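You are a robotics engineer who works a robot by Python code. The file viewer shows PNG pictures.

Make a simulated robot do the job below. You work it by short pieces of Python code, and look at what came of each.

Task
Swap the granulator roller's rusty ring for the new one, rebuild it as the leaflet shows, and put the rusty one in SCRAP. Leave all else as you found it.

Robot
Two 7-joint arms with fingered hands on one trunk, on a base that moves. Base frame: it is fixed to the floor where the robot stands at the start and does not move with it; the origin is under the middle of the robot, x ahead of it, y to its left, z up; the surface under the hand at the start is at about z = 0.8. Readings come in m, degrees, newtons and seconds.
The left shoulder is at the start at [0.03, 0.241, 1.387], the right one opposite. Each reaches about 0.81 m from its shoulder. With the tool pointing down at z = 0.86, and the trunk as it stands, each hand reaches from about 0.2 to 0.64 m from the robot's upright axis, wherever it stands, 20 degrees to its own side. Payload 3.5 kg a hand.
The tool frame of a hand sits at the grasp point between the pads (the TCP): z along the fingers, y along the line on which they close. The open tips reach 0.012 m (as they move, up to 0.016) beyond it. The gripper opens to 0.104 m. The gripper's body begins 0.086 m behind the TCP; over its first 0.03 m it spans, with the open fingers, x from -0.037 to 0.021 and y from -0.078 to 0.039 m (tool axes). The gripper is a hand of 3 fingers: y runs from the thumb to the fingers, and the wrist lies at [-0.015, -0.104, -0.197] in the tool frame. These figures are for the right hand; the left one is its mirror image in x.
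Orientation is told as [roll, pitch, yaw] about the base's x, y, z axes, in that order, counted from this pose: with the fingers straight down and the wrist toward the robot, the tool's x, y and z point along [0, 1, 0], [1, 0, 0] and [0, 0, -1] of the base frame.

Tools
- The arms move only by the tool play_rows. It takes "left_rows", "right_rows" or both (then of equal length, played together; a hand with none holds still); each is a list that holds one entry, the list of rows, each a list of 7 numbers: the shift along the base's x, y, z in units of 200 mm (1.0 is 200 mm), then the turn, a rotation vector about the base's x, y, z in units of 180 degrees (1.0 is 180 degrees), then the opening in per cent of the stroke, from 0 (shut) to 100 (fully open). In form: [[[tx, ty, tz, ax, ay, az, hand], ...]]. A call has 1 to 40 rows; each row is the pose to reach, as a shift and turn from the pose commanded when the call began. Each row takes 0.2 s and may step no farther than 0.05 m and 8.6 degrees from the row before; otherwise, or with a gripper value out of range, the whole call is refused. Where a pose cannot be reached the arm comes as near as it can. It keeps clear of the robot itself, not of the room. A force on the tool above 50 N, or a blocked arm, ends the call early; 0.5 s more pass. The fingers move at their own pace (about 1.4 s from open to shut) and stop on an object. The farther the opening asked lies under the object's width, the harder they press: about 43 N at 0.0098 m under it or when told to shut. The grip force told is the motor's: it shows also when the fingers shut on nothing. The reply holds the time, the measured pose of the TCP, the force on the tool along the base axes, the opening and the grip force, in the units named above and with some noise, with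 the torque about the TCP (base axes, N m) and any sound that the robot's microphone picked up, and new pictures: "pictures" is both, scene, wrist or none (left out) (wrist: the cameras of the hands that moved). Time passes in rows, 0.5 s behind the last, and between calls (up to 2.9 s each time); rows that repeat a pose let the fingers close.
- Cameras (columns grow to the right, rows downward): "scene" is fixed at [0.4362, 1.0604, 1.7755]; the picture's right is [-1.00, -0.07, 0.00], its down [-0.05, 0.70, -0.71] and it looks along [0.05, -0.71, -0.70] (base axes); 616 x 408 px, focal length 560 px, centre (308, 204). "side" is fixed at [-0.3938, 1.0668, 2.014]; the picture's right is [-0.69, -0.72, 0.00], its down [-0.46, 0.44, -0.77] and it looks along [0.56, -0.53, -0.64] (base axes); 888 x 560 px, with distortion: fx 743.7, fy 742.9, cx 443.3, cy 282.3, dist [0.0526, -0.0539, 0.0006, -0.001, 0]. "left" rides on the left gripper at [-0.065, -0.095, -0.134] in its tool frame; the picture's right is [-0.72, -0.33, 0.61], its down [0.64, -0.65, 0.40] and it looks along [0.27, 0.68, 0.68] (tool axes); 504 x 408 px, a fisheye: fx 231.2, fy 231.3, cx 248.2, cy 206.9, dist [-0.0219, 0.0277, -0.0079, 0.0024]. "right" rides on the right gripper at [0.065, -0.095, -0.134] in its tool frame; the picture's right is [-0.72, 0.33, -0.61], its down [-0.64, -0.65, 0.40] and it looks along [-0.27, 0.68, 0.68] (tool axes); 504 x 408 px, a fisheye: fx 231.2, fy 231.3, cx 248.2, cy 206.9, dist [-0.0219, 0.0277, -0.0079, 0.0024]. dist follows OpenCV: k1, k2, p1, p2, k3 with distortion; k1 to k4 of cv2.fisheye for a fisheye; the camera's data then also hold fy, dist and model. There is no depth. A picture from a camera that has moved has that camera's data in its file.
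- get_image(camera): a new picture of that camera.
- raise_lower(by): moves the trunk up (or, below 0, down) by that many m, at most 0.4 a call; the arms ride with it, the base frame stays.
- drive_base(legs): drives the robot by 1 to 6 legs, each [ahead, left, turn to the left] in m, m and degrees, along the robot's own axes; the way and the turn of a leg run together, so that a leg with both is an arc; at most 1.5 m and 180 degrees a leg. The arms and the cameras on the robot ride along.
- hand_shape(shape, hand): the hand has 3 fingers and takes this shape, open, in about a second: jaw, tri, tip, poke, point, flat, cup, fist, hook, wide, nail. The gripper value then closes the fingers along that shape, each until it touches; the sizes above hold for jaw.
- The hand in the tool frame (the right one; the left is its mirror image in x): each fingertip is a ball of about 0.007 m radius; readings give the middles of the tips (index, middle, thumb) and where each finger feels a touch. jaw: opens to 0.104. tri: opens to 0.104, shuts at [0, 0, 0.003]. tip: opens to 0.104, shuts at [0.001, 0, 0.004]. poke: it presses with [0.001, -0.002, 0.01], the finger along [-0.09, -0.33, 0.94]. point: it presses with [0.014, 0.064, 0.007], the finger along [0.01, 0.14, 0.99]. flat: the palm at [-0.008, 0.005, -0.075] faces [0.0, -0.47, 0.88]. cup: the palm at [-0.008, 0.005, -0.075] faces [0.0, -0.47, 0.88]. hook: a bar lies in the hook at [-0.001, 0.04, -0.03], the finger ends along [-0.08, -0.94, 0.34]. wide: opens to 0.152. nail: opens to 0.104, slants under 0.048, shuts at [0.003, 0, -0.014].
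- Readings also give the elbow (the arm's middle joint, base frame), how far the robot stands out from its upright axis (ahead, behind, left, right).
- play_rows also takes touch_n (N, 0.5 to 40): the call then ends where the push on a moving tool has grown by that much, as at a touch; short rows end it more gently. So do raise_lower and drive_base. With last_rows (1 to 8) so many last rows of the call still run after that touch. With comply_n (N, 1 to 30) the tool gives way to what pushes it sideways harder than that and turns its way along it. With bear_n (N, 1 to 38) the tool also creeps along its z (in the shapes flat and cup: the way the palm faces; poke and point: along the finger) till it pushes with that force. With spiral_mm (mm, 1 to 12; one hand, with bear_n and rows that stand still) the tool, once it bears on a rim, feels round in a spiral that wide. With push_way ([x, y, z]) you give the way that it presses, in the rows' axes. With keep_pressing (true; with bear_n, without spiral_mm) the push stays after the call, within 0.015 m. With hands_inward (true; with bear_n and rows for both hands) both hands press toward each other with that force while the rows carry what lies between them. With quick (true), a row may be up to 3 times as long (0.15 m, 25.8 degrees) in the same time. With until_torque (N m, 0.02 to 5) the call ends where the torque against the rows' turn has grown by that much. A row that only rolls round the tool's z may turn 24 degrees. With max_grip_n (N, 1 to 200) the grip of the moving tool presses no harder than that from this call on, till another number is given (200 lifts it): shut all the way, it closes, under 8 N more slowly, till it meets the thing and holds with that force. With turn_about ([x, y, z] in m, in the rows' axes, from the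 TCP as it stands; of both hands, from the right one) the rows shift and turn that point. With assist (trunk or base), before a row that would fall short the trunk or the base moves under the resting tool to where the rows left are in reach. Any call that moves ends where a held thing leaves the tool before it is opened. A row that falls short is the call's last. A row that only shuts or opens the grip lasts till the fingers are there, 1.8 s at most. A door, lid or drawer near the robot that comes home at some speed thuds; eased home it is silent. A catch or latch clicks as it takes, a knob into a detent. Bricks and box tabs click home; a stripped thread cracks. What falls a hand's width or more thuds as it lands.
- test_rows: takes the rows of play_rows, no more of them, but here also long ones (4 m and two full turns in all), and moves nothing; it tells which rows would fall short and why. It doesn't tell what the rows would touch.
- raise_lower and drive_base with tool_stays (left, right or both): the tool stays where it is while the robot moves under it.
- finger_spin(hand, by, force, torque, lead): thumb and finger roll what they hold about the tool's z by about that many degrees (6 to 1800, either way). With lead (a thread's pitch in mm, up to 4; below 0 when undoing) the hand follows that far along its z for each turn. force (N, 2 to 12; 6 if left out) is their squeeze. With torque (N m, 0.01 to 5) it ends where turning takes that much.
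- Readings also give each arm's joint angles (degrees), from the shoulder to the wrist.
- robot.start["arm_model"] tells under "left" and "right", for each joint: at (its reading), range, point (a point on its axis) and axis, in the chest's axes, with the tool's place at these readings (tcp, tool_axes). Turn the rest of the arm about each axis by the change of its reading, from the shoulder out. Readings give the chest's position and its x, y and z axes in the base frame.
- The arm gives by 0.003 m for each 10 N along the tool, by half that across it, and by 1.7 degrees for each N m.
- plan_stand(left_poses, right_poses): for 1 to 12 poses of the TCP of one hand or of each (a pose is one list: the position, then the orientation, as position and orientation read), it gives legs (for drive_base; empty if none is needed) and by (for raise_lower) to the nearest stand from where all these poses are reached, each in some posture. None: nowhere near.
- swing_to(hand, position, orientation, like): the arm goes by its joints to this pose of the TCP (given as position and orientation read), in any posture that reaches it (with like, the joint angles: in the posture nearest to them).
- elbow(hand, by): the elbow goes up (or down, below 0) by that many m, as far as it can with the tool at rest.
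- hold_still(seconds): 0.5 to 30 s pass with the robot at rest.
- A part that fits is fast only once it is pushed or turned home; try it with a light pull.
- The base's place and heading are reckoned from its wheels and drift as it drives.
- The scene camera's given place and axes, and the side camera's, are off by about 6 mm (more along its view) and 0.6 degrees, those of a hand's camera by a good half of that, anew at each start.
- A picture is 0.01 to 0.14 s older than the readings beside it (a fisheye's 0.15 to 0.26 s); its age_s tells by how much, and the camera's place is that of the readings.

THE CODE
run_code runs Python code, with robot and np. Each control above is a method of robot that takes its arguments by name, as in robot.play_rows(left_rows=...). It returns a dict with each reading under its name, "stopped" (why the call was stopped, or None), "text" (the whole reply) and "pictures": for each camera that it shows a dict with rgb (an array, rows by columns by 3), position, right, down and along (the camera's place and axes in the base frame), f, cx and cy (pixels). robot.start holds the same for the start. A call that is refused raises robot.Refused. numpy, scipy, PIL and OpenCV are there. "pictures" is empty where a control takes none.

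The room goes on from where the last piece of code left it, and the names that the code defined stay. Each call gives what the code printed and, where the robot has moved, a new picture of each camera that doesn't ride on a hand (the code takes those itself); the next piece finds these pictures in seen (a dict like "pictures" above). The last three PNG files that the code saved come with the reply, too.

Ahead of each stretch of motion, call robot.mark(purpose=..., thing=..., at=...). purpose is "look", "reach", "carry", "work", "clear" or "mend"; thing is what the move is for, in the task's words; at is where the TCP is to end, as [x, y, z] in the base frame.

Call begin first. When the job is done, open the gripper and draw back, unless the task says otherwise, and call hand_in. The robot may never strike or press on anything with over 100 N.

Request:
begin()

```text
The code runs in /workdir/runs/start0.
time: 0.0
left_position: [0.3989, 0.4027, 1.1193]
left_orientation: [-0.1, 0.1, 0.0]
left_wrist_force: [0.2, -0.1, -0.8]
left_wrist_torque: [-0.05, 0.01, -0.01]
left_gripper_width: 0.1037
left_finger_force: 0.1
left_shape: jaw
left_fingertips: [[-0.0063, 0.0576, 0.003], [0.0118, 0.0595, 0.0039], [0.0001, -0.059, 0.0016]]
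left_joint angles: [2.1, 41.7, 17.6, 123.3, 43.6, -89.5, 10.1]
left_elbow: [0.0577, 0.4497, 1.1658]
right_position: [0.5562, -0.0083, 1.1112]
right_orientation: [0.1, 0.0, -0.1]
right_wrist_force: [-0.6, -0.3, -0.3]
right_wrist_torque: [0.02, 0.01, 0.02]
right_gripper_width: 0.1035
right_finger_force: 0.0
right_shape: jaw
right_fingertips: [[0.0059, 0.0578, 0.0024], [-0.0116, 0.0586, 0.0039], [0.0003, -0.0591, 0.0021]]
right_joint angles: [57.2, 4.0, -54.8, 80.7, -162.7, 88.7, -127.5]
right_elbow: [0.2908, -0.2374, 1.229]
trunk travel left (down, up): [-0.482, 0.272]
robot x, y, heading: [-0.0025, 0.0012, 0.1]
stands out: [0.63, 0.24, 0.518, 0.309]
chest position: [0.0097, 0.0001, 1.3881]
chest axes: [[0.9996, 0.0, -0.0279], [0.0, 1.0, 0.0], [0.0279, 0.0, 0.9996]]
at 0 s; pictures: scene, side
```

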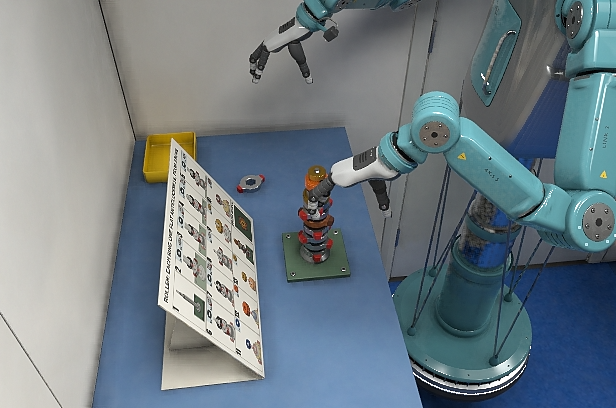

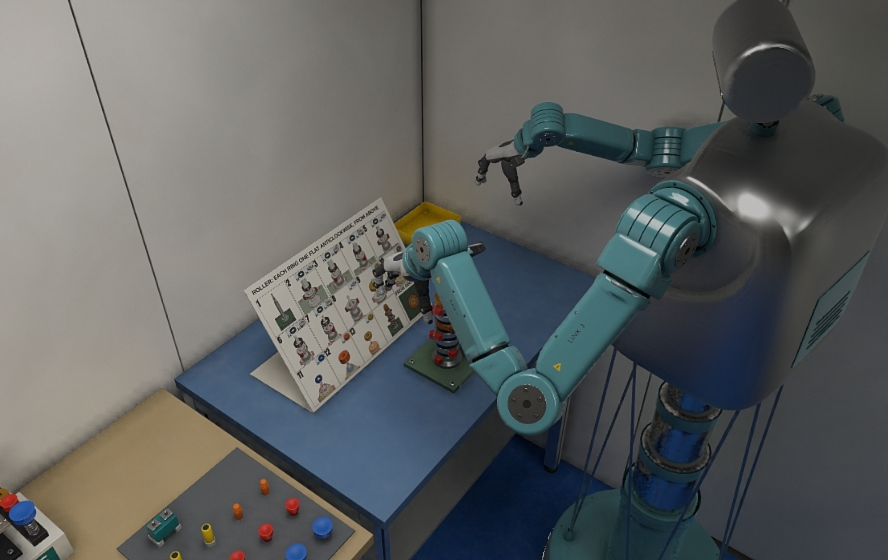

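```python
from PIL import Image
import cv2, os
print(os.getcwd())
print(robot.start.keys())
P={}
for c in ['scene','side','left','right']:
    r=robot.get_image(c)
    print(c, r.keys())
    p=r['pictures'][c]
    P[c]=p
    print({k:v for k,v in p.items() if k!='rgb'})
def save(p,name,box=None,s=1):
    im=Image.fromarray(np.asarray(p['rgb'] if isinstance(p,dict) else p).astype(np.uint8))
    if box: im=im.crop(box)
    if s!=1: im=im.resize((int(im.width*s),int(im.height*s)),Image.LANCZOS)
    im.save(name)
save(P['left'],'l.png',s=2);save(P['right'],'r.png',s=2)
save(P['scene'],'s.png',box=(130,110,400,400),s=4)
print(robot.start['arm_model'])
```

```text
/workdir/runs/start0
dict_keys(['stopped', 'text', 'time', 'left_position', 'left_orientation', 'left_wrist_force', 'left_wrist_torque', 'left_gripper_width', 'left_finger_force', 'left_shape', 'left_fingertips', 'left_joint angles', 'left_elbow', 'right_position', 'right_orientation', 'right_wrist_force', 'right_wrist_torque', 'right_gripper_width', 'right_finger_force', 'right_shape', 'right_fingertips', 'right_joint angles', 'right_elbow', 'trunk travel left (down, up)', 'robot x, y, heading', 'stands out', 'chest position', 'chest axes', 'pictures', 'arm_model'])
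Traceback (most recent call last):
  File "code1", line 8, in <module>
    r=robot.get_image(c)
TypeError: Robot.__getattr__.<locals>.call() takes 0 positional arguments but 1 was given
at 0 s; pictures: none, as the robot has not moved
```

```python
P={}
for c in ['scene','side','left','right']:
    r=robot.get_image(camera=c)
    p=r['pictures'][c]
    P[c]=p
    print(c,{k:v for k,v in p.items() if k!='rgb'})
def save(p,name,box=None,s=1):
    im=Image.fromarray(np.asarray(p['rgb'] if isinstance(p,dict) else p).astype(np.uint8))
    if box: im=im.crop(box)
    if s!=1: im=im.resize((int(im.width*s),int(im.height*s)),Image.LANCZOS)
    im.save(name)
save(P['left'],'l.png',s=2);save(P['right'],'r.png',s=2)
save(P['scene'],'s.png',box=(130,110,400,400),s=4)
print(robot.start['arm_model'])
```

```text
scene {'position': array([0.4362, 1.0604, 1.7755]), 'right': array([-0.9974, -0.0719,  0.    ]), 'down': array([-0.0504,  0.6989, -0.7135]), 'along': array([ 0.0513, -0.7116, -0.7007]), 'f': 560.5, 'cx': 308.0, 'cy': 204.0, 'age_s': 0.107}
side {'position': array([-0.3938,  1.0668,  2.014 ]), 'right': array([-0.69  , -0.7238,  0.    ]), 'down': array([-0.4602,  0.4387, -0.7719]), 'along': array([ 0.5587, -0.5326, -0.6358]), 'f': 743.7, 'cx': 443.3, 'cy': 282.3, 'fy': 742.9, 'dist': array([ 0.0526, -0.0539,  0.0006, -0.001 ,  0.    ]), 'model': 'radial', 'age_s': 0.088}
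left {'position': array([0.3048, 0.3389, 1.2543]), 'right': array([-0.3255, -0.7204, -0.6123]), 'down': array([-0.654 ,  0.6393, -0.4043]), 'along': array([ 0.6828,  0.2689, -0.6793]), 'f': 231.2, 'cx': 248.2, 'cy': 206.9, 'fy': 231.3, 'dist': array([-0.0219,  0.0277, -0.0079,  0.0024]), 'model': 'fisheye', 'age_s': 0.177}
right {'position': array([0.4592, 0.057 , 1.2468]), 'right': array([ 0.3252, -0.7195,  0.6135]), 'down': array([-0.654 , -0.6398, -0.4037]), 'along': array([ 0.683 , -0.27  , -0.6786]), 'f': 231.2, 'cx': 248.2, 'cy': 206.9, 'fy': 231.3, 'dist': array([-0.0219,  0.0277, -0.0079,  0.0024]), 'model': 'fisheye', 'age_s': 0.199}
{'left': {'at': [2.07, 41.68, 17.65, 123.29, 43.61, -89.46, 10.12], 'range': [[-66.0, 170.0], [-23.0, 147.0], [-147.0, 147.0], [2.0, 144.0], [-164.0, 164.0], [-115.0, 115.0], [-172.0, 172.0]], 'point': [[0.02, 0.1735, 0.0], [0.02, 0.2405, 0.0], [0.0224, 0.3007, -0.0675], [0.0553, 0.4476, -0.2183], [0.1399, 0.4515, -0.1785], [0.2867, 0.4182, -0.0636], [0.321, 0.4182, -0.1066]], 'axis': [[0.0, -1.0, 0.0], [0.9993, 0.0, 0.0362], [-0.027, -0.665, 0.7463], [0.3259, -0.7117, -0.6224], [-0.7752, 0.1757, -0.6068], [-0.1373, -0.9844, -0.1096], [-0.6239, 0.0, 0.7815]], 'slides': [False, False, False, False, False, False, False], 'tcp': [0.3966, 0.4031, -0.2578], 'tool_axes': [[0.0, 1.0, 0.0], [0.9996, 0.0, 0.028], [0.028, 0.0, -0.9996]]}, 'right': {'at': [57.16, 3.98, -54.75, 80.75, -162.65, 88.69, -127.53], 'range': [[-66.0, 170.0], [-23.0, 147.0], [-147.0, 147.0], [2.0, 144.0], [-164.0, 164.0], [-115.0, 115.0], [-172.0, 172.0]], 'point': [[0.02, -0.1735, 0.0], [0.02, -0.2405, 0.0], [0.0958, -0.2468, -0.0489], [0.2832, -0.238, -0.1501], [0.349, -0.1731, -0.1353], [0.4419, -0.023, -0.0669], [0.4761, -0.023, -0.11]], 'axis': [[0.0, -1.0, 0.0],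 [-0.5422, 0.0, -0.8402], [0.8382, -0.0693, -0.5409], [0.4092, -0.5757, 0.7079], [0.4906, 0.7929, 0.3613], [-0.6199, 0.609, -0.4947], [0.6234, -0.0005, -0.7819]], 'slides': [False, False, False, False, False, False, False], 'tcp': [0.5517, -0.008, -0.2613], 'tool_axes': [[0.0002, 1.0, -0.0006], [0.9996, -0.0002, 0.0273], [0.0273, -0.0006, -0.9996]]}}
at 0 s; pictures: l.png, r.png, s.png
```

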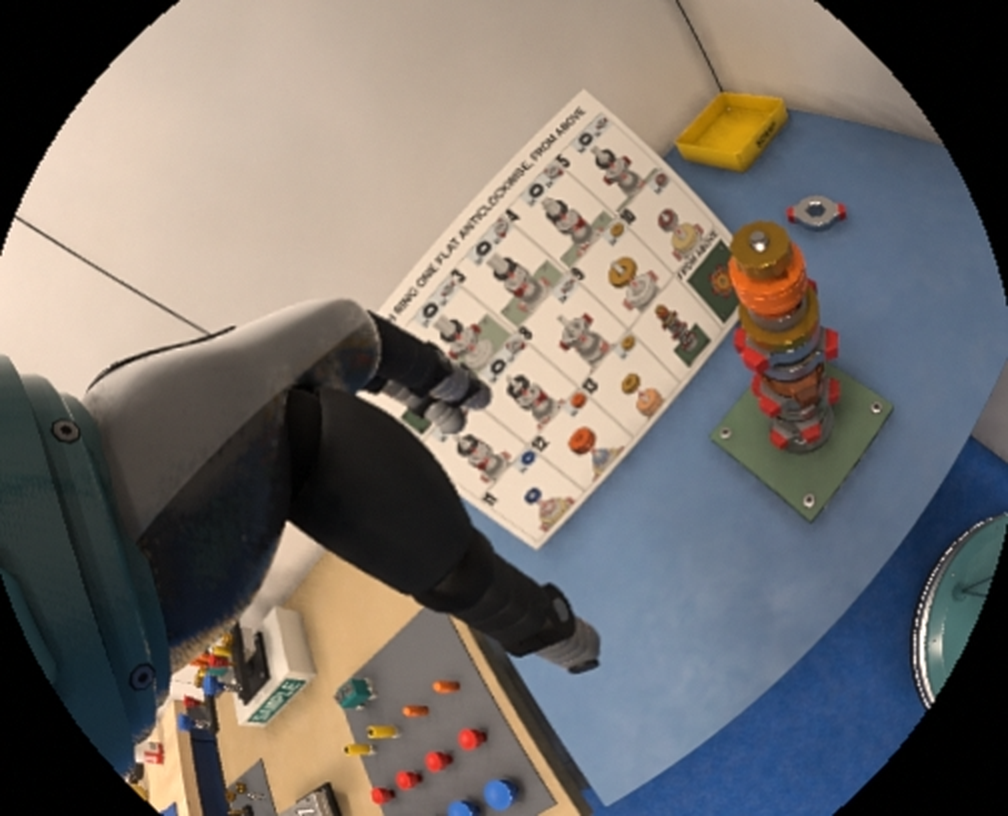

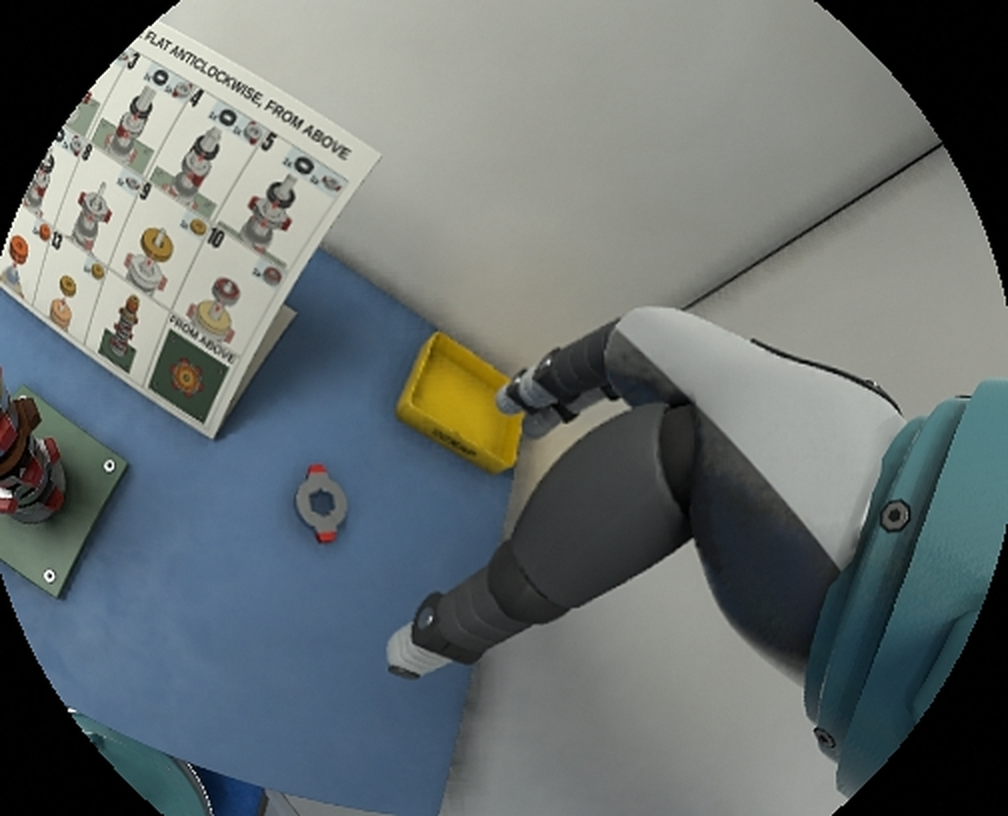

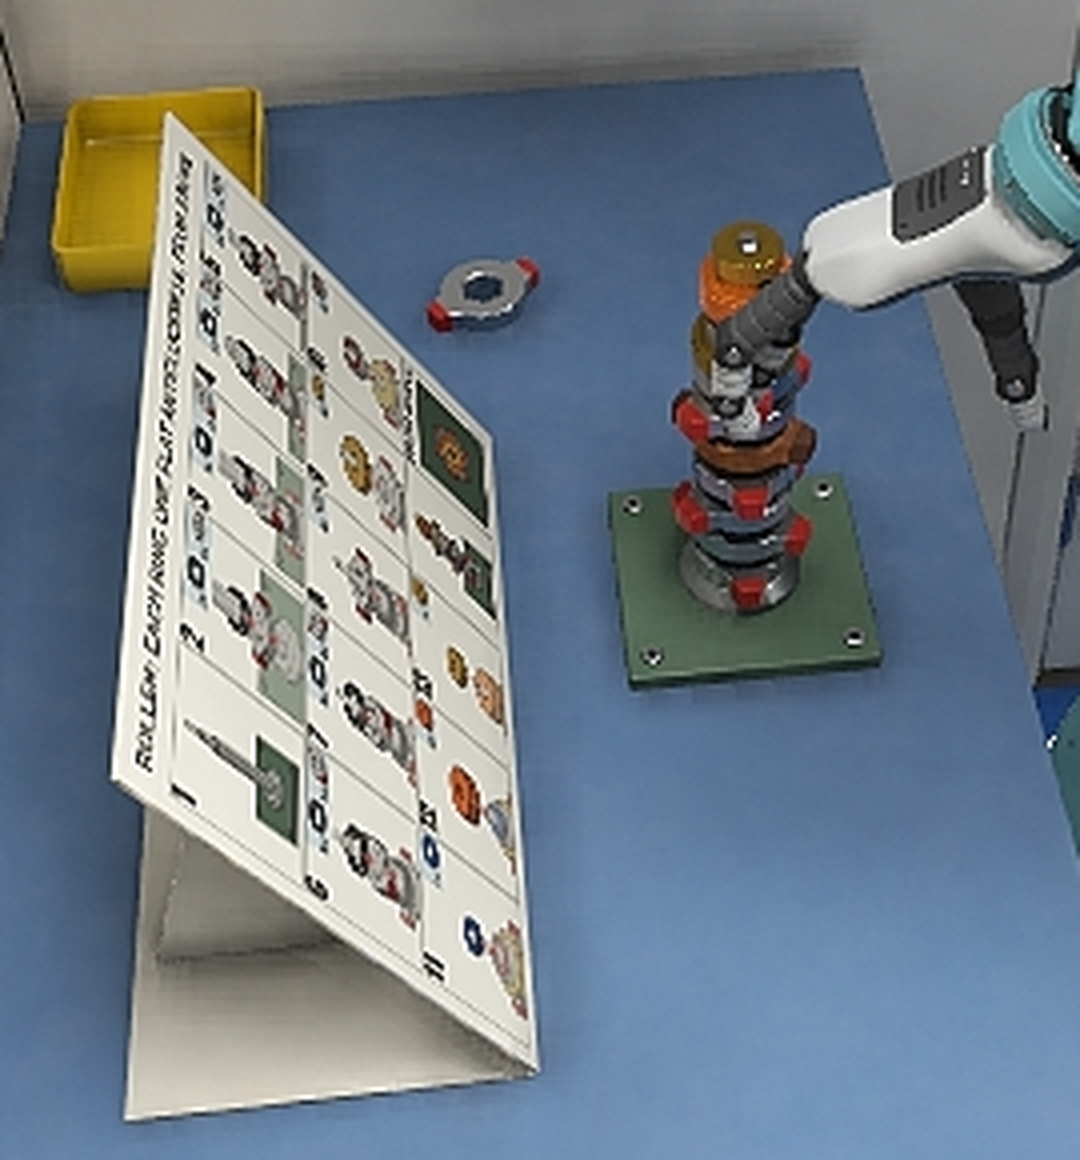

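```python
def ray(p,u,v):
    m=p.get('model')
    fx=p['f'];fy=p.get('fy',fx)
    K=np.array([[fx,0,p['cx']],[0,fy,p['cy']],[0,0,1.]])
    if m=='fisheye':
        x=(u-p['cx'])/fx;y=(v-p['cy'])/fy
        td=np.hypot(x,y);k=p['dist'];t=td
        for _ in range(20):
            f=t*(1+k[0]*t**2+k[1]*t**4+k[2]*t**6+k[3]*t**8)-td
            t-=f/(1+3*k[0]*t**2+5*k[1]*t**4+7*k[2]*t**6+9*k[3]*t**8)
        d=np.array([x/max(td,1e-9)*np.sin(t),y/max(td,1e-9)*np.sin(t),np.cos(t)])
    elif m=='radial':
        q=cv2.undistortPoints(np.array([[[u,v]]],float),K,np.array(p['dist']))[0,0];d=np.array([q[0],q[1],1])
    else: d=np.array([(u-p['cx'])/fx,(v-p['cy'])/fy,1])
    w=d[0]*p['right']+d[1]*p['down']+d[2]*p['along']
    return w/np.linalg.norm(w)
def proj(p,X):
    X=np.asarray(X,float);D=X-p['position']
    x=D@p['right'];y=D@p['down'];z=D@p['along']
    m=p.get('model');fx=p['f'];fy=p.get('fy',fx)
    if m=='fisheye':
        r=np.hypot(x,y);t=np.arctan2(r,z);k=p['dist']
        td=t*(1+k[0]*t**2+k[1]*t**4+k[2]*t**6+k[3]*t**8)
        a=td*x/np.maximum(r,1e-9);b=td*y/np.maximum(r,1e-9)
    elif m=='radial':
        a=x/z;b=y/z;k=p['dist'];r2=a*a+b*b;g=1+k[0]*r2+k[1]*r2**2+k[4]*r2**3
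        a,b=a*g+2*k[2]*a*b+k[3]*(r2+2*a*a),b*g+k[2]*(r2+2*b*b)+2*k[3]*a*b
    else: a=x/z;b=y/z
    return np.stack([a*fx+p['cx'],b*fy+p['cy']],-1)
def onz(p,u,v,z):
    d=ray(p,u,v);return p['position']+d*(z-p['position'][2])/d[2]
def tri(obs):
    A=np.zeros((3,3));b=np.zeros(3)
    for p,u,v in obs:
        d=ray(p,u,v);M=np.eye(3)-np.outer(d,d);A+=M;b+=M@p['position']
    X=np.linalg.solve(A,b)
    return X,[np.round(proj(p,X)-[u,v],1) for p,u,v in obs]
def avg(c,n=8):
    ps=[robot.get_image(camera=c)['pictures'][c] for _ in range(n)]
    p=dict(ps[-1]);p['rgb']=np.mean([q['rgb'].astype(np.float32) for q in ps],0)
    for k in ['position','right','down','along']: p[k]=np.mean([q[k] for q in ps],0)
    return p
def plane(p,O,U,V,w,h):
    a,b=np.meshgrid(np.linspace(0,1,w),np.linspace(0,1,h))
    X=np.array(O)+a[...,None]*np.array(U)+b[...,None]*np.array(V)
    uv=proj(p,X).astype(np.float32)
    return np.clip(cv2.remap(np.asarray(p['rgb'],np.float32),uv[...,0],uv[...,1],cv2.INTER_CUBIC),0,255)
def view(p,X,half,n=800,up=(0,0,1),halfv=None):
    X=np.array(X,float);d=X-p['position'];d/=np.linalg.norm(d)
    r=np.cross(d,up);r/=np.linalg.norm(r);dn=np.cross(d,r)
    hv=halfv or half
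    return plane(p,X-half*r-hv*dn,2*half*r,2*hv*dn,int(n*half/hv),n)
P0={c:avg(c) for c in ['scene','side','left','right']}
S,D,L,R=[P0[c] for c in ['scene','side','left','right']]
sc=lambda x,y:(130+x/4-0.375,110+y/4-0.375)
h=lambda x,y:(x/2-.25,y/2-.25)
print('TR',tri([(S,*sc(168,113)),(D,382,197),(L,*h(584,90)),(R,*h(381,156))]))
print('TL',tri([(S,*sc(113,778)),(D,245,291)]))
print('BL',tri([(S,*sc(538,1072)),(D,312,412),(L,*h(537,548))]))
print('BR',tri([(S,*sc(492,440)),(R,*h(214,437))]))
print('top',tri([(S,*sc(748,243)),(L,*h(759,241))]))
print('ring',tri([(S,*sc(483,286)),(L,*h(817,209)),(R,*h(321,502))]))
print('bolt',tri([(S,*sc(632,505)),(R,*h(109,465))]))
print('bolt',tri([(S,*sc(823,488)),(R,*h(49,576)),(L,*h(877,408))]))
print('bolt',tri([(S,*sc(854,637)),(L,*h(809,500))]))
print('bolt',tri([(S,*sc(653,656)),(L,*h(726,433))]))
```

```text
TR (array([0.77498702, 0.1607729 , 1.06281382]), [array([ 4. , -0.4]), array([-3.2, -0.6]), array([-0.3,  1.3]), array([3.3, 1.1])])
TL (array([0.70636848, 0.56533322, 1.05155814]), [array([0. , 0.6]), array([ 0.2, -0.4])])
BL (array([0.55199897, 0.54715589, 0.80145446]), [array([2.1, 2.2]), array([ 0.3, -0.7]), array([-0.4, -1.8])])
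BR (array([0.63025734, 0.13605854, 0.79999277]), [array([2.7, 1.1]), array([ 2.4, -2.3])])
top (array([0.47932449, 0.22171813, 1.04377999]), [array([0.1, 0.2]), array([-0. , -0.4])])
ring (array([0.65013559, 0.00498925, 0.80680501]), [array([4.1, 0.6]), array([-2.1,  1.1]), array([ 4.2, -1.6])])
bolt (array([0.53618075, 0.19274917, 0.81268098]), [array([4.2, 0.8]), array([ 3.5, -4. ])])
bolt (array([0.42282345, 0.16926612, 0.8143282 ]), [array([ 5.8, -0.3]), array([ 3.6, -2.9]), array([-2.8, -1. ])])
bolt (array([0.4083147 , 0.27315509, 0.8001125 ]), [array([3. , 1.5]), array([-1.2, -3.6])])
bolt (array([0.52054348, 0.29486829, 0.8001572 ]), [array([1.9, 1.6]), array([-0.6, -2.5])])
at 0 s; pictures: none, as the robot has not moved
```

```python
TL=np.array([0.706,0.565,1.056]);TR=np.array([0.775,0.161,1.06]);BL=np.array([0.556,0.545,0.801])
for n,p in [('l',L),('r',R),('d',D)]:
    save(plane(p,TL,TR-TL,BL-TL,1400,1020),n+'.png')
```

```text
at 0 s; pictures: l.png, r.png, d.png
```

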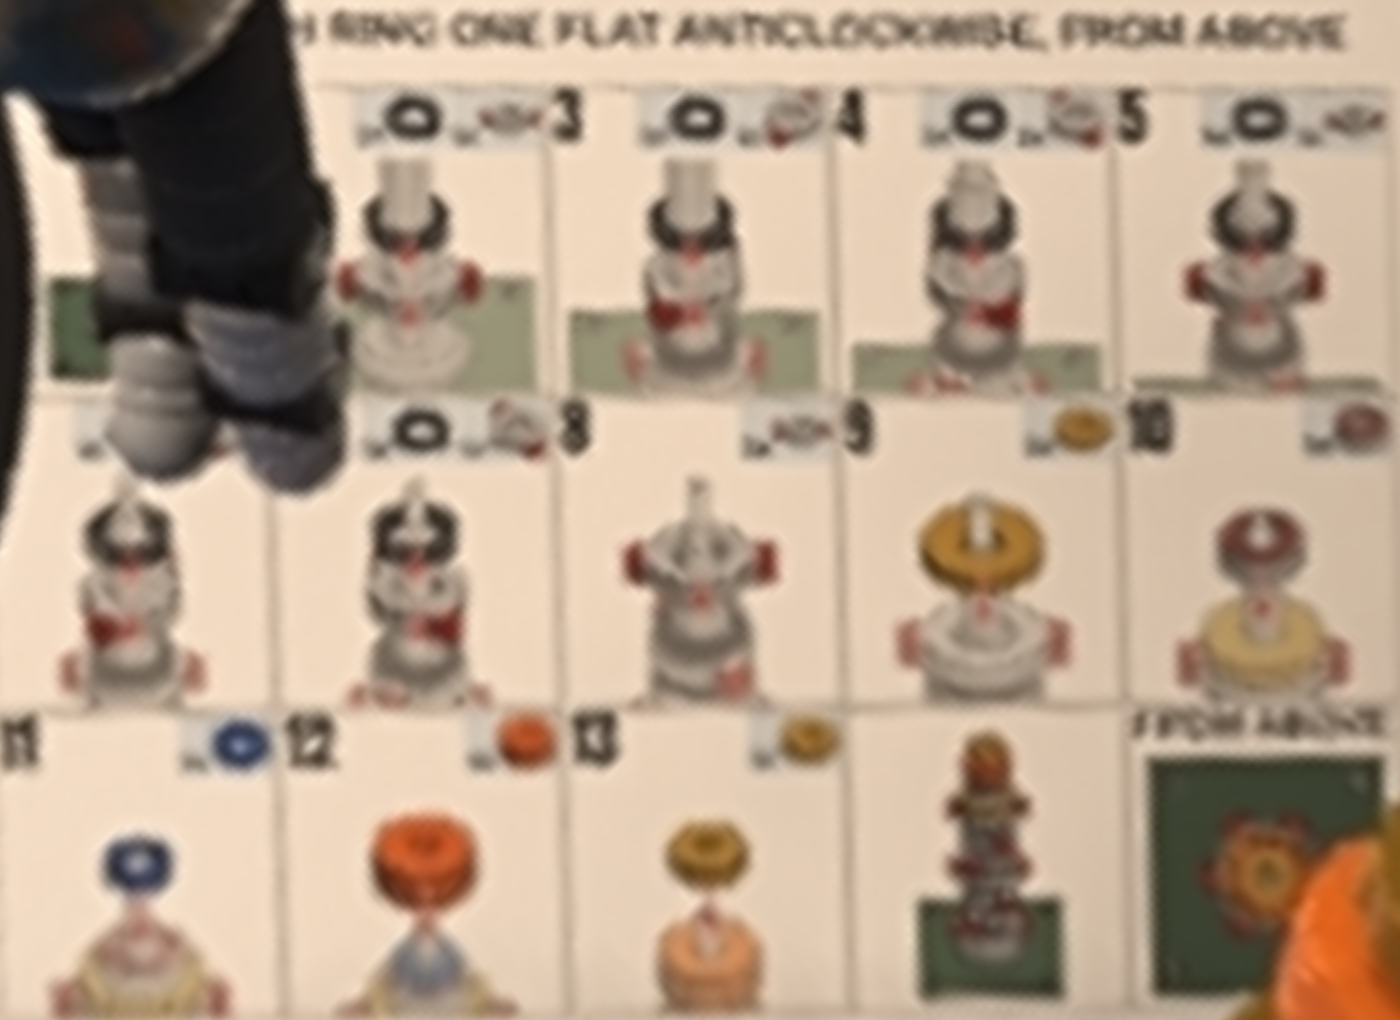

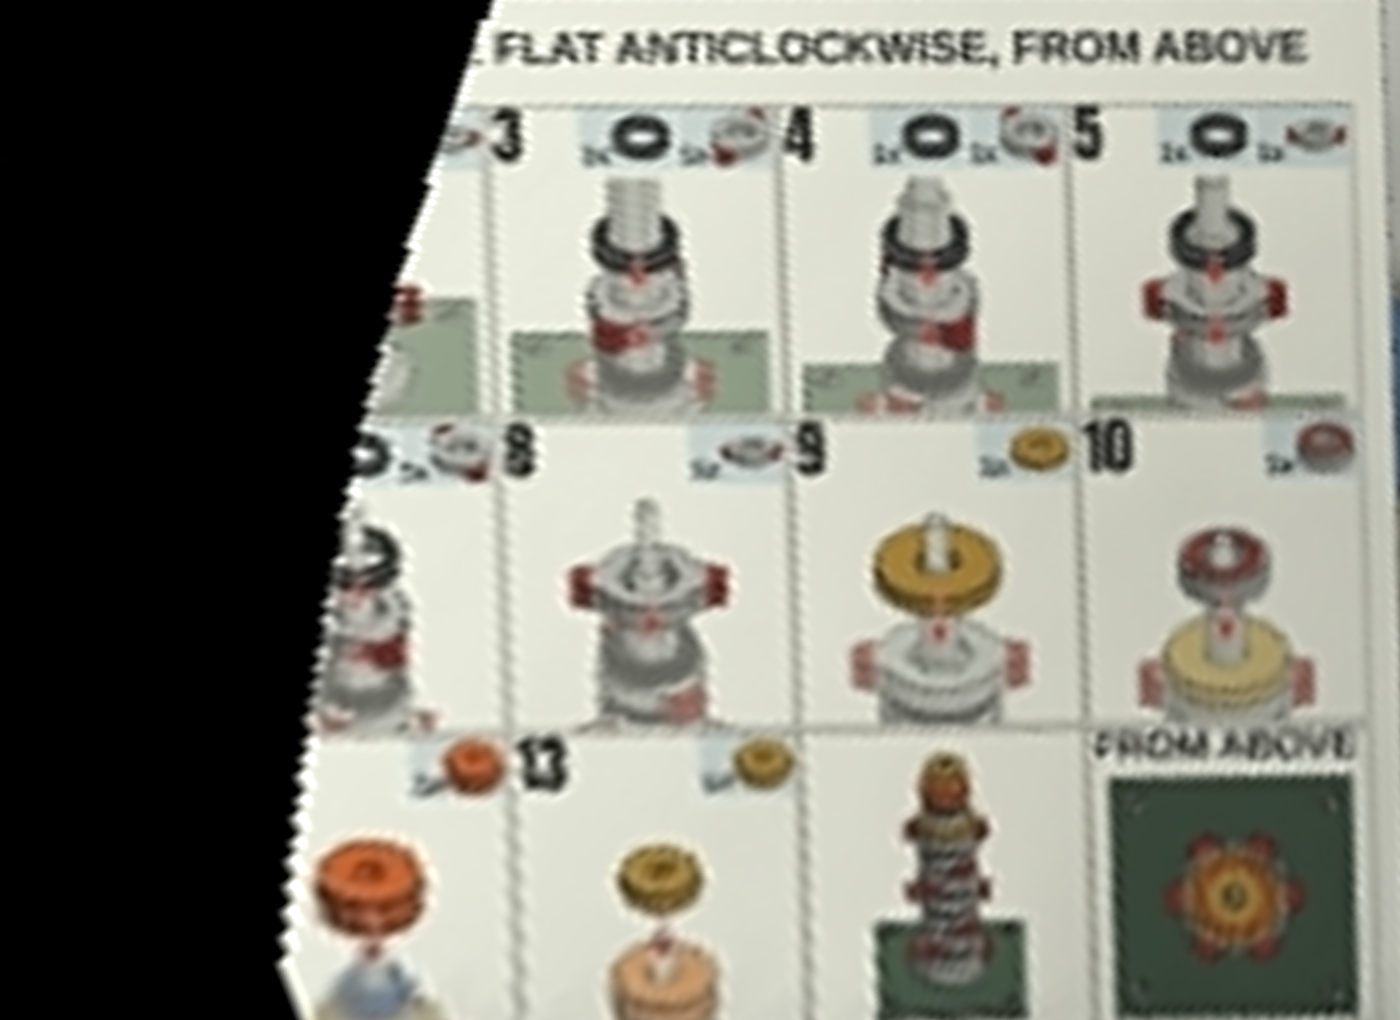

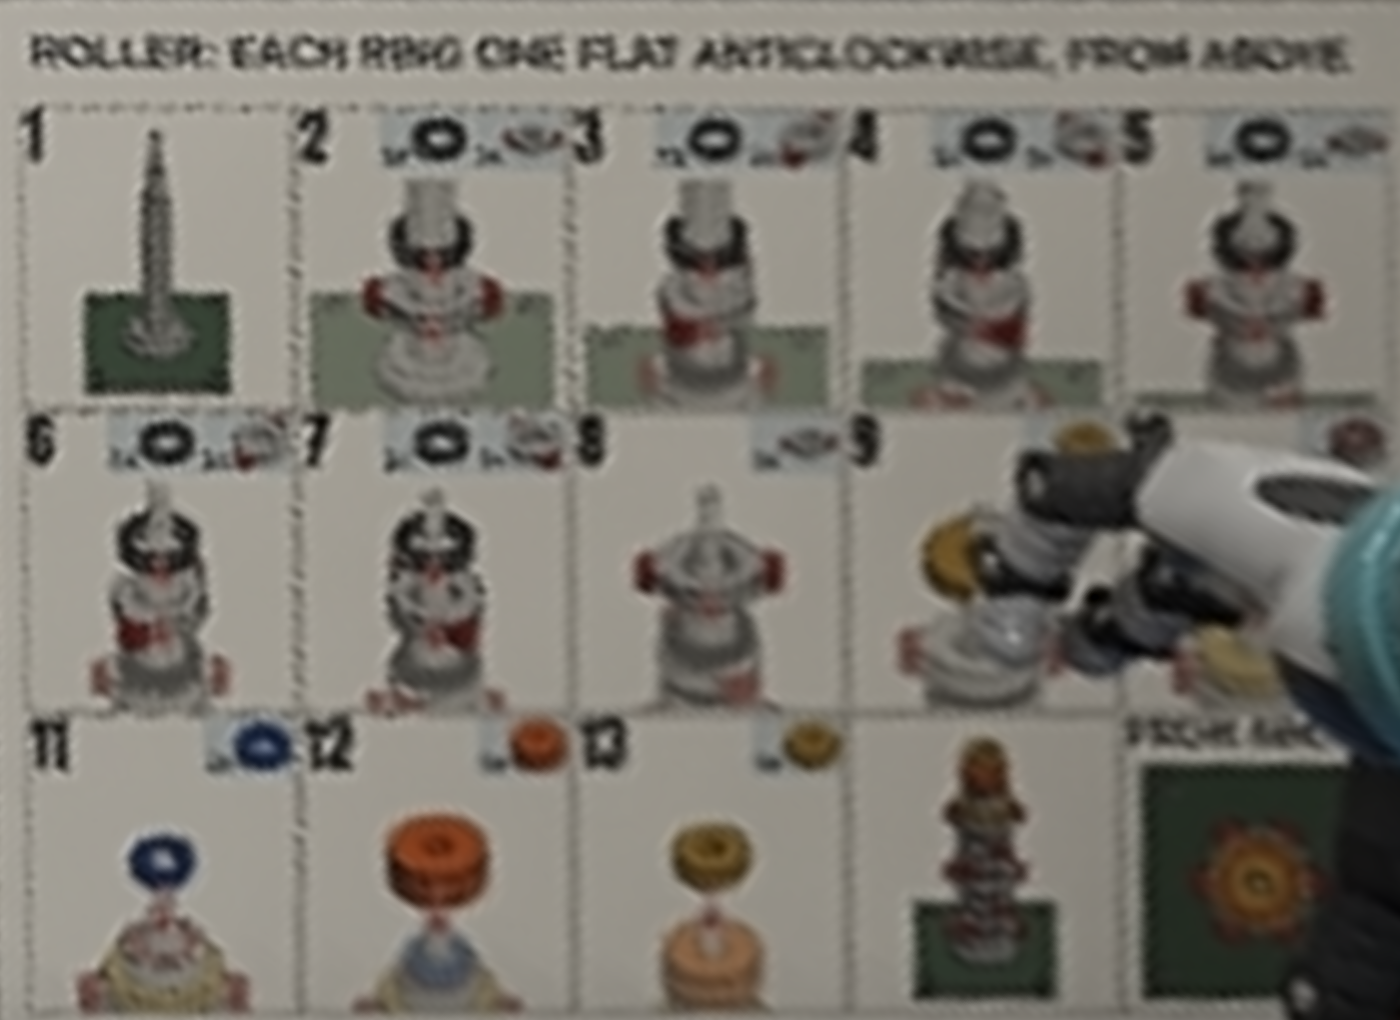

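```python
C=np.array([0.478,0.224,0.92])
ims=[view(p,C,0.075,n=1100,halfv=0.14) for p in [S,D,L]]
save(np.hstack(ims),'a.png')
save(view(R,[0.475,0.235,0.88],0.1,n=900),'b.png')
save(np.hstack([view(p,[0.648,0.005,0.805],0.06,n=600) for p in [S,L,R]]),'c.png')
```

```text
at 0 s; pictures: a.png, b.png, c.png
```

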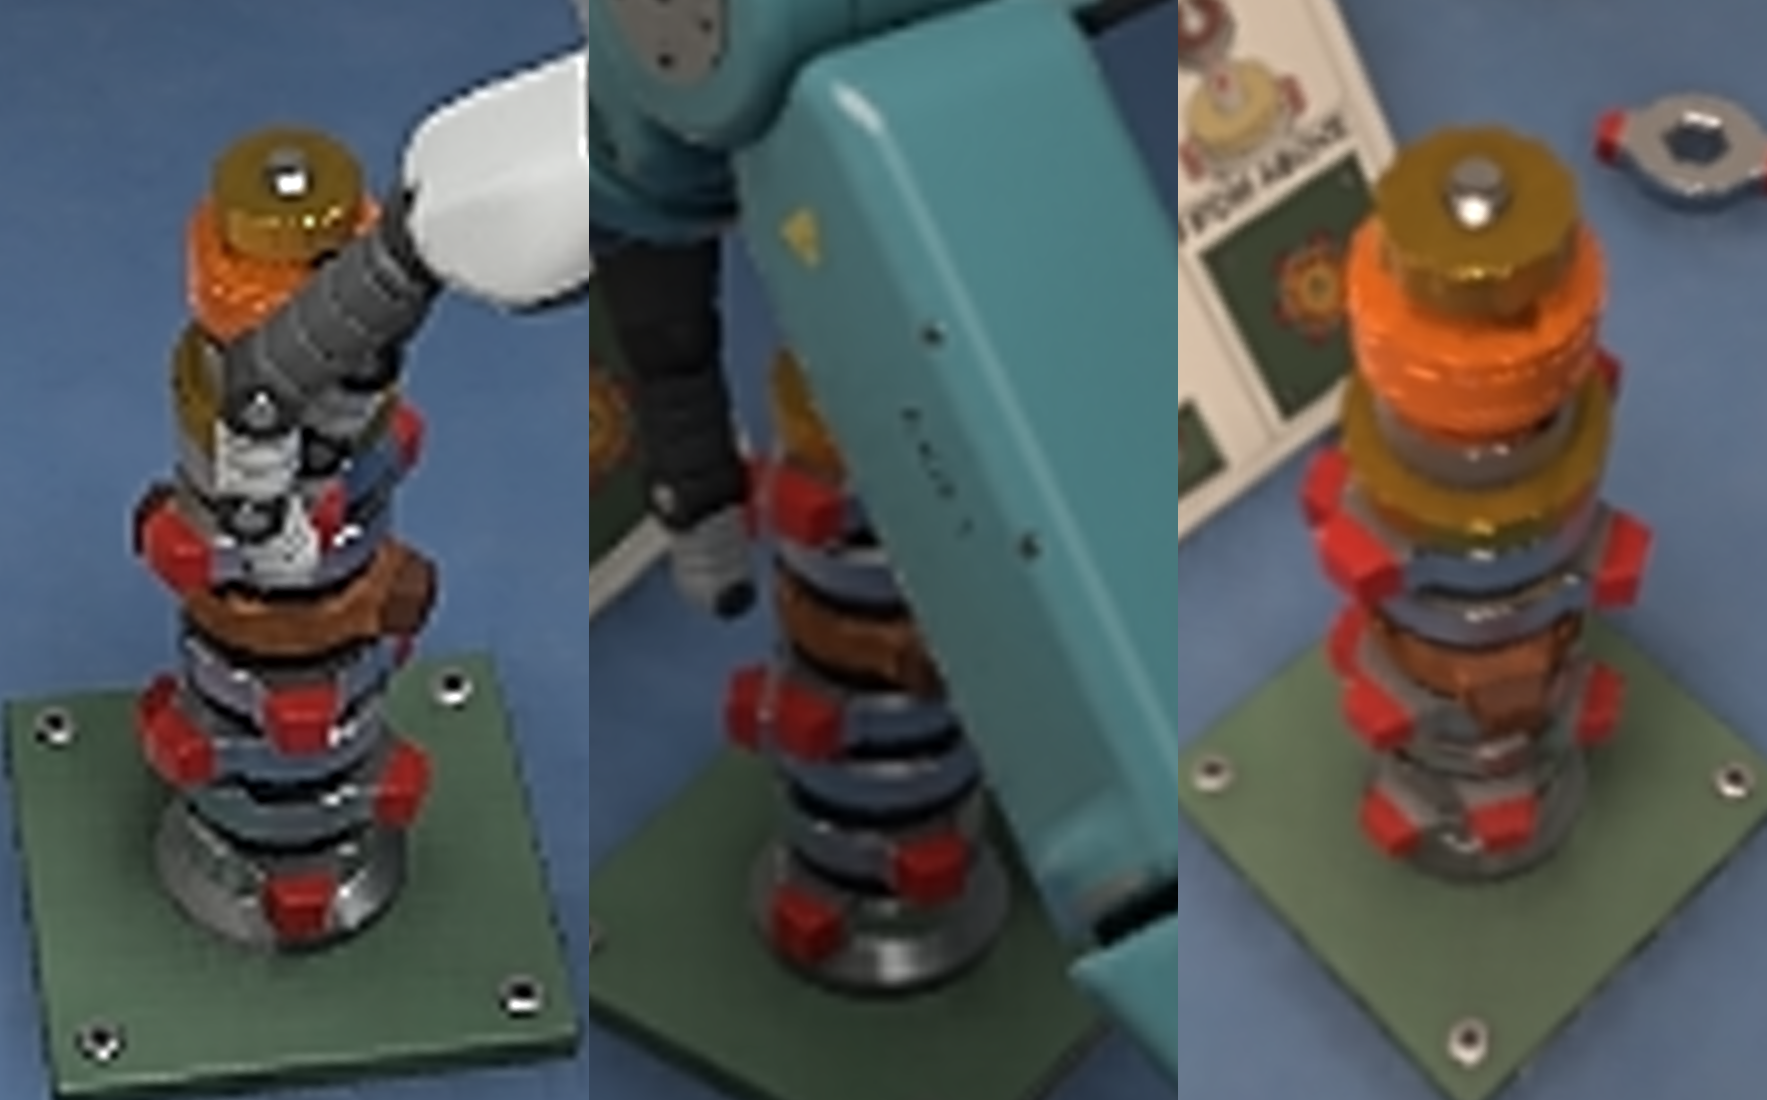

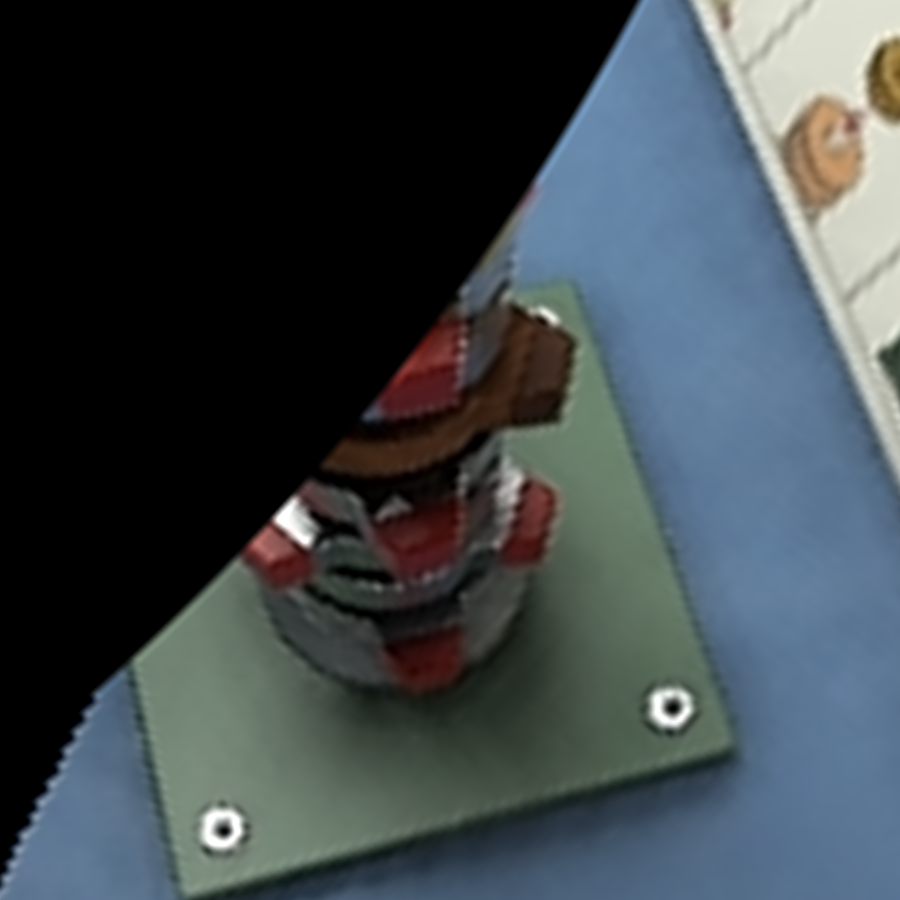

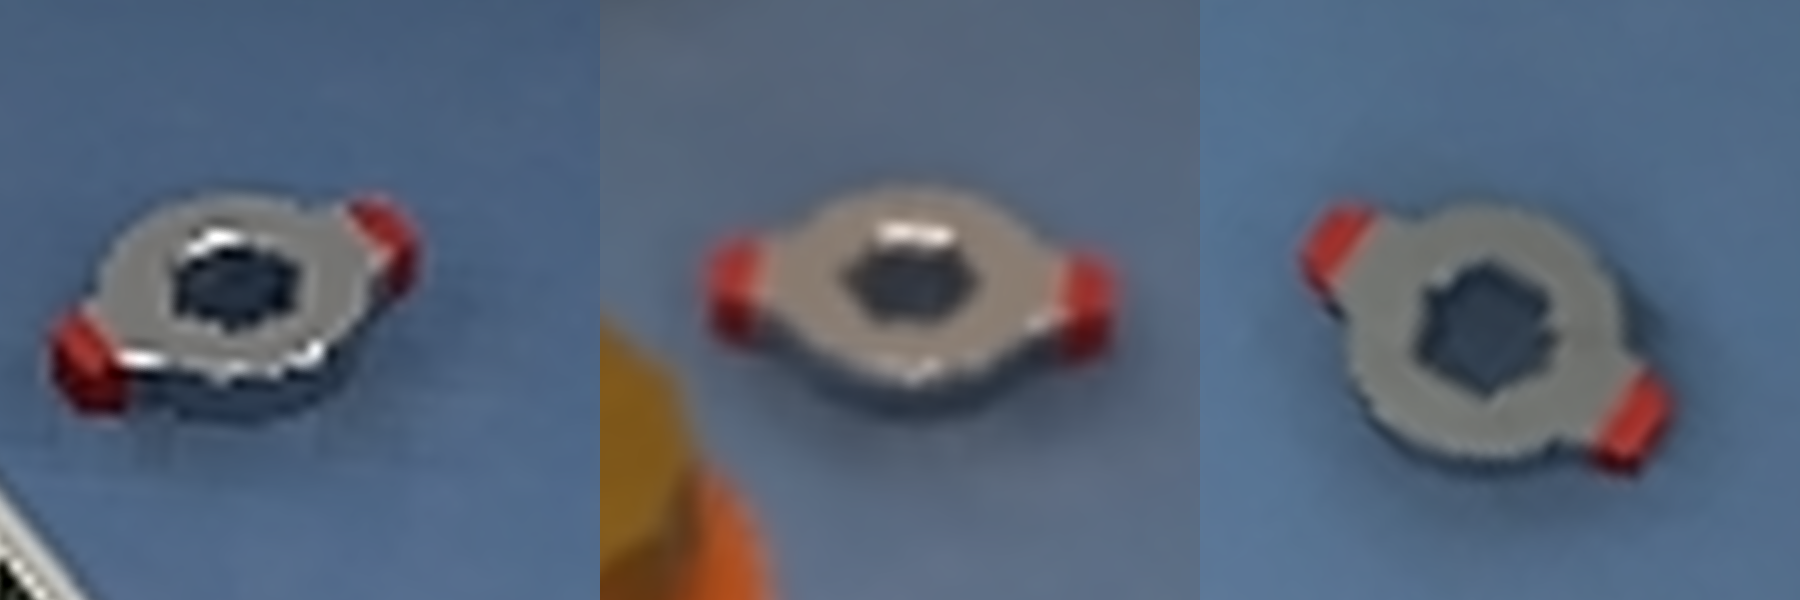

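```python
np.set_printoptions(precision=4,suppress=True,linewidth=160)
def top(p,x0,x1,y0,y1,z,ppm=2000):
    # picture: up=+x, left=+y
    return plane(p,[x1,y1,z],[0,y0-y1,0],[x0-x1,0,0],int((y1-y0)*ppm),int((x1-x0)*ppm))
def grid(im,x0,x1,y0,y1,ppm,step=0.1):
    im=np.ascontiguousarray(im.astype(np.uint8))
    for x in np.arange(np.ceil(x0/step)*step,x1,step):
        v=int((x1-x)*ppm);cv2.line(im,(0,v),(im.shape[1],v),(255,255,0),1);cv2.putText(im,'%.2f'%x,(2,v-2),0,0.45,(255,255,0),1)
    for y in np.arange(np.ceil(y0/step)*step,y1,step):
        u=int((y1-y)*ppm);cv2.line(im,(u,0),(u,im.shape[0]),(255,255,0),1);cv2.putText(im,'%.2f'%y,(u+2,12),0,0.45,(255,255,0),1)
    return im
b=(0.25,1.0,-0.35,0.85)
for n,p in [('a',S),('b',L),('c',R)]:
    save(grid(top(p,*b,0.8,1200),*b,1200),n+'.png')
```

```text
at 0 s; pictures: a.png, b.png, c.png
```

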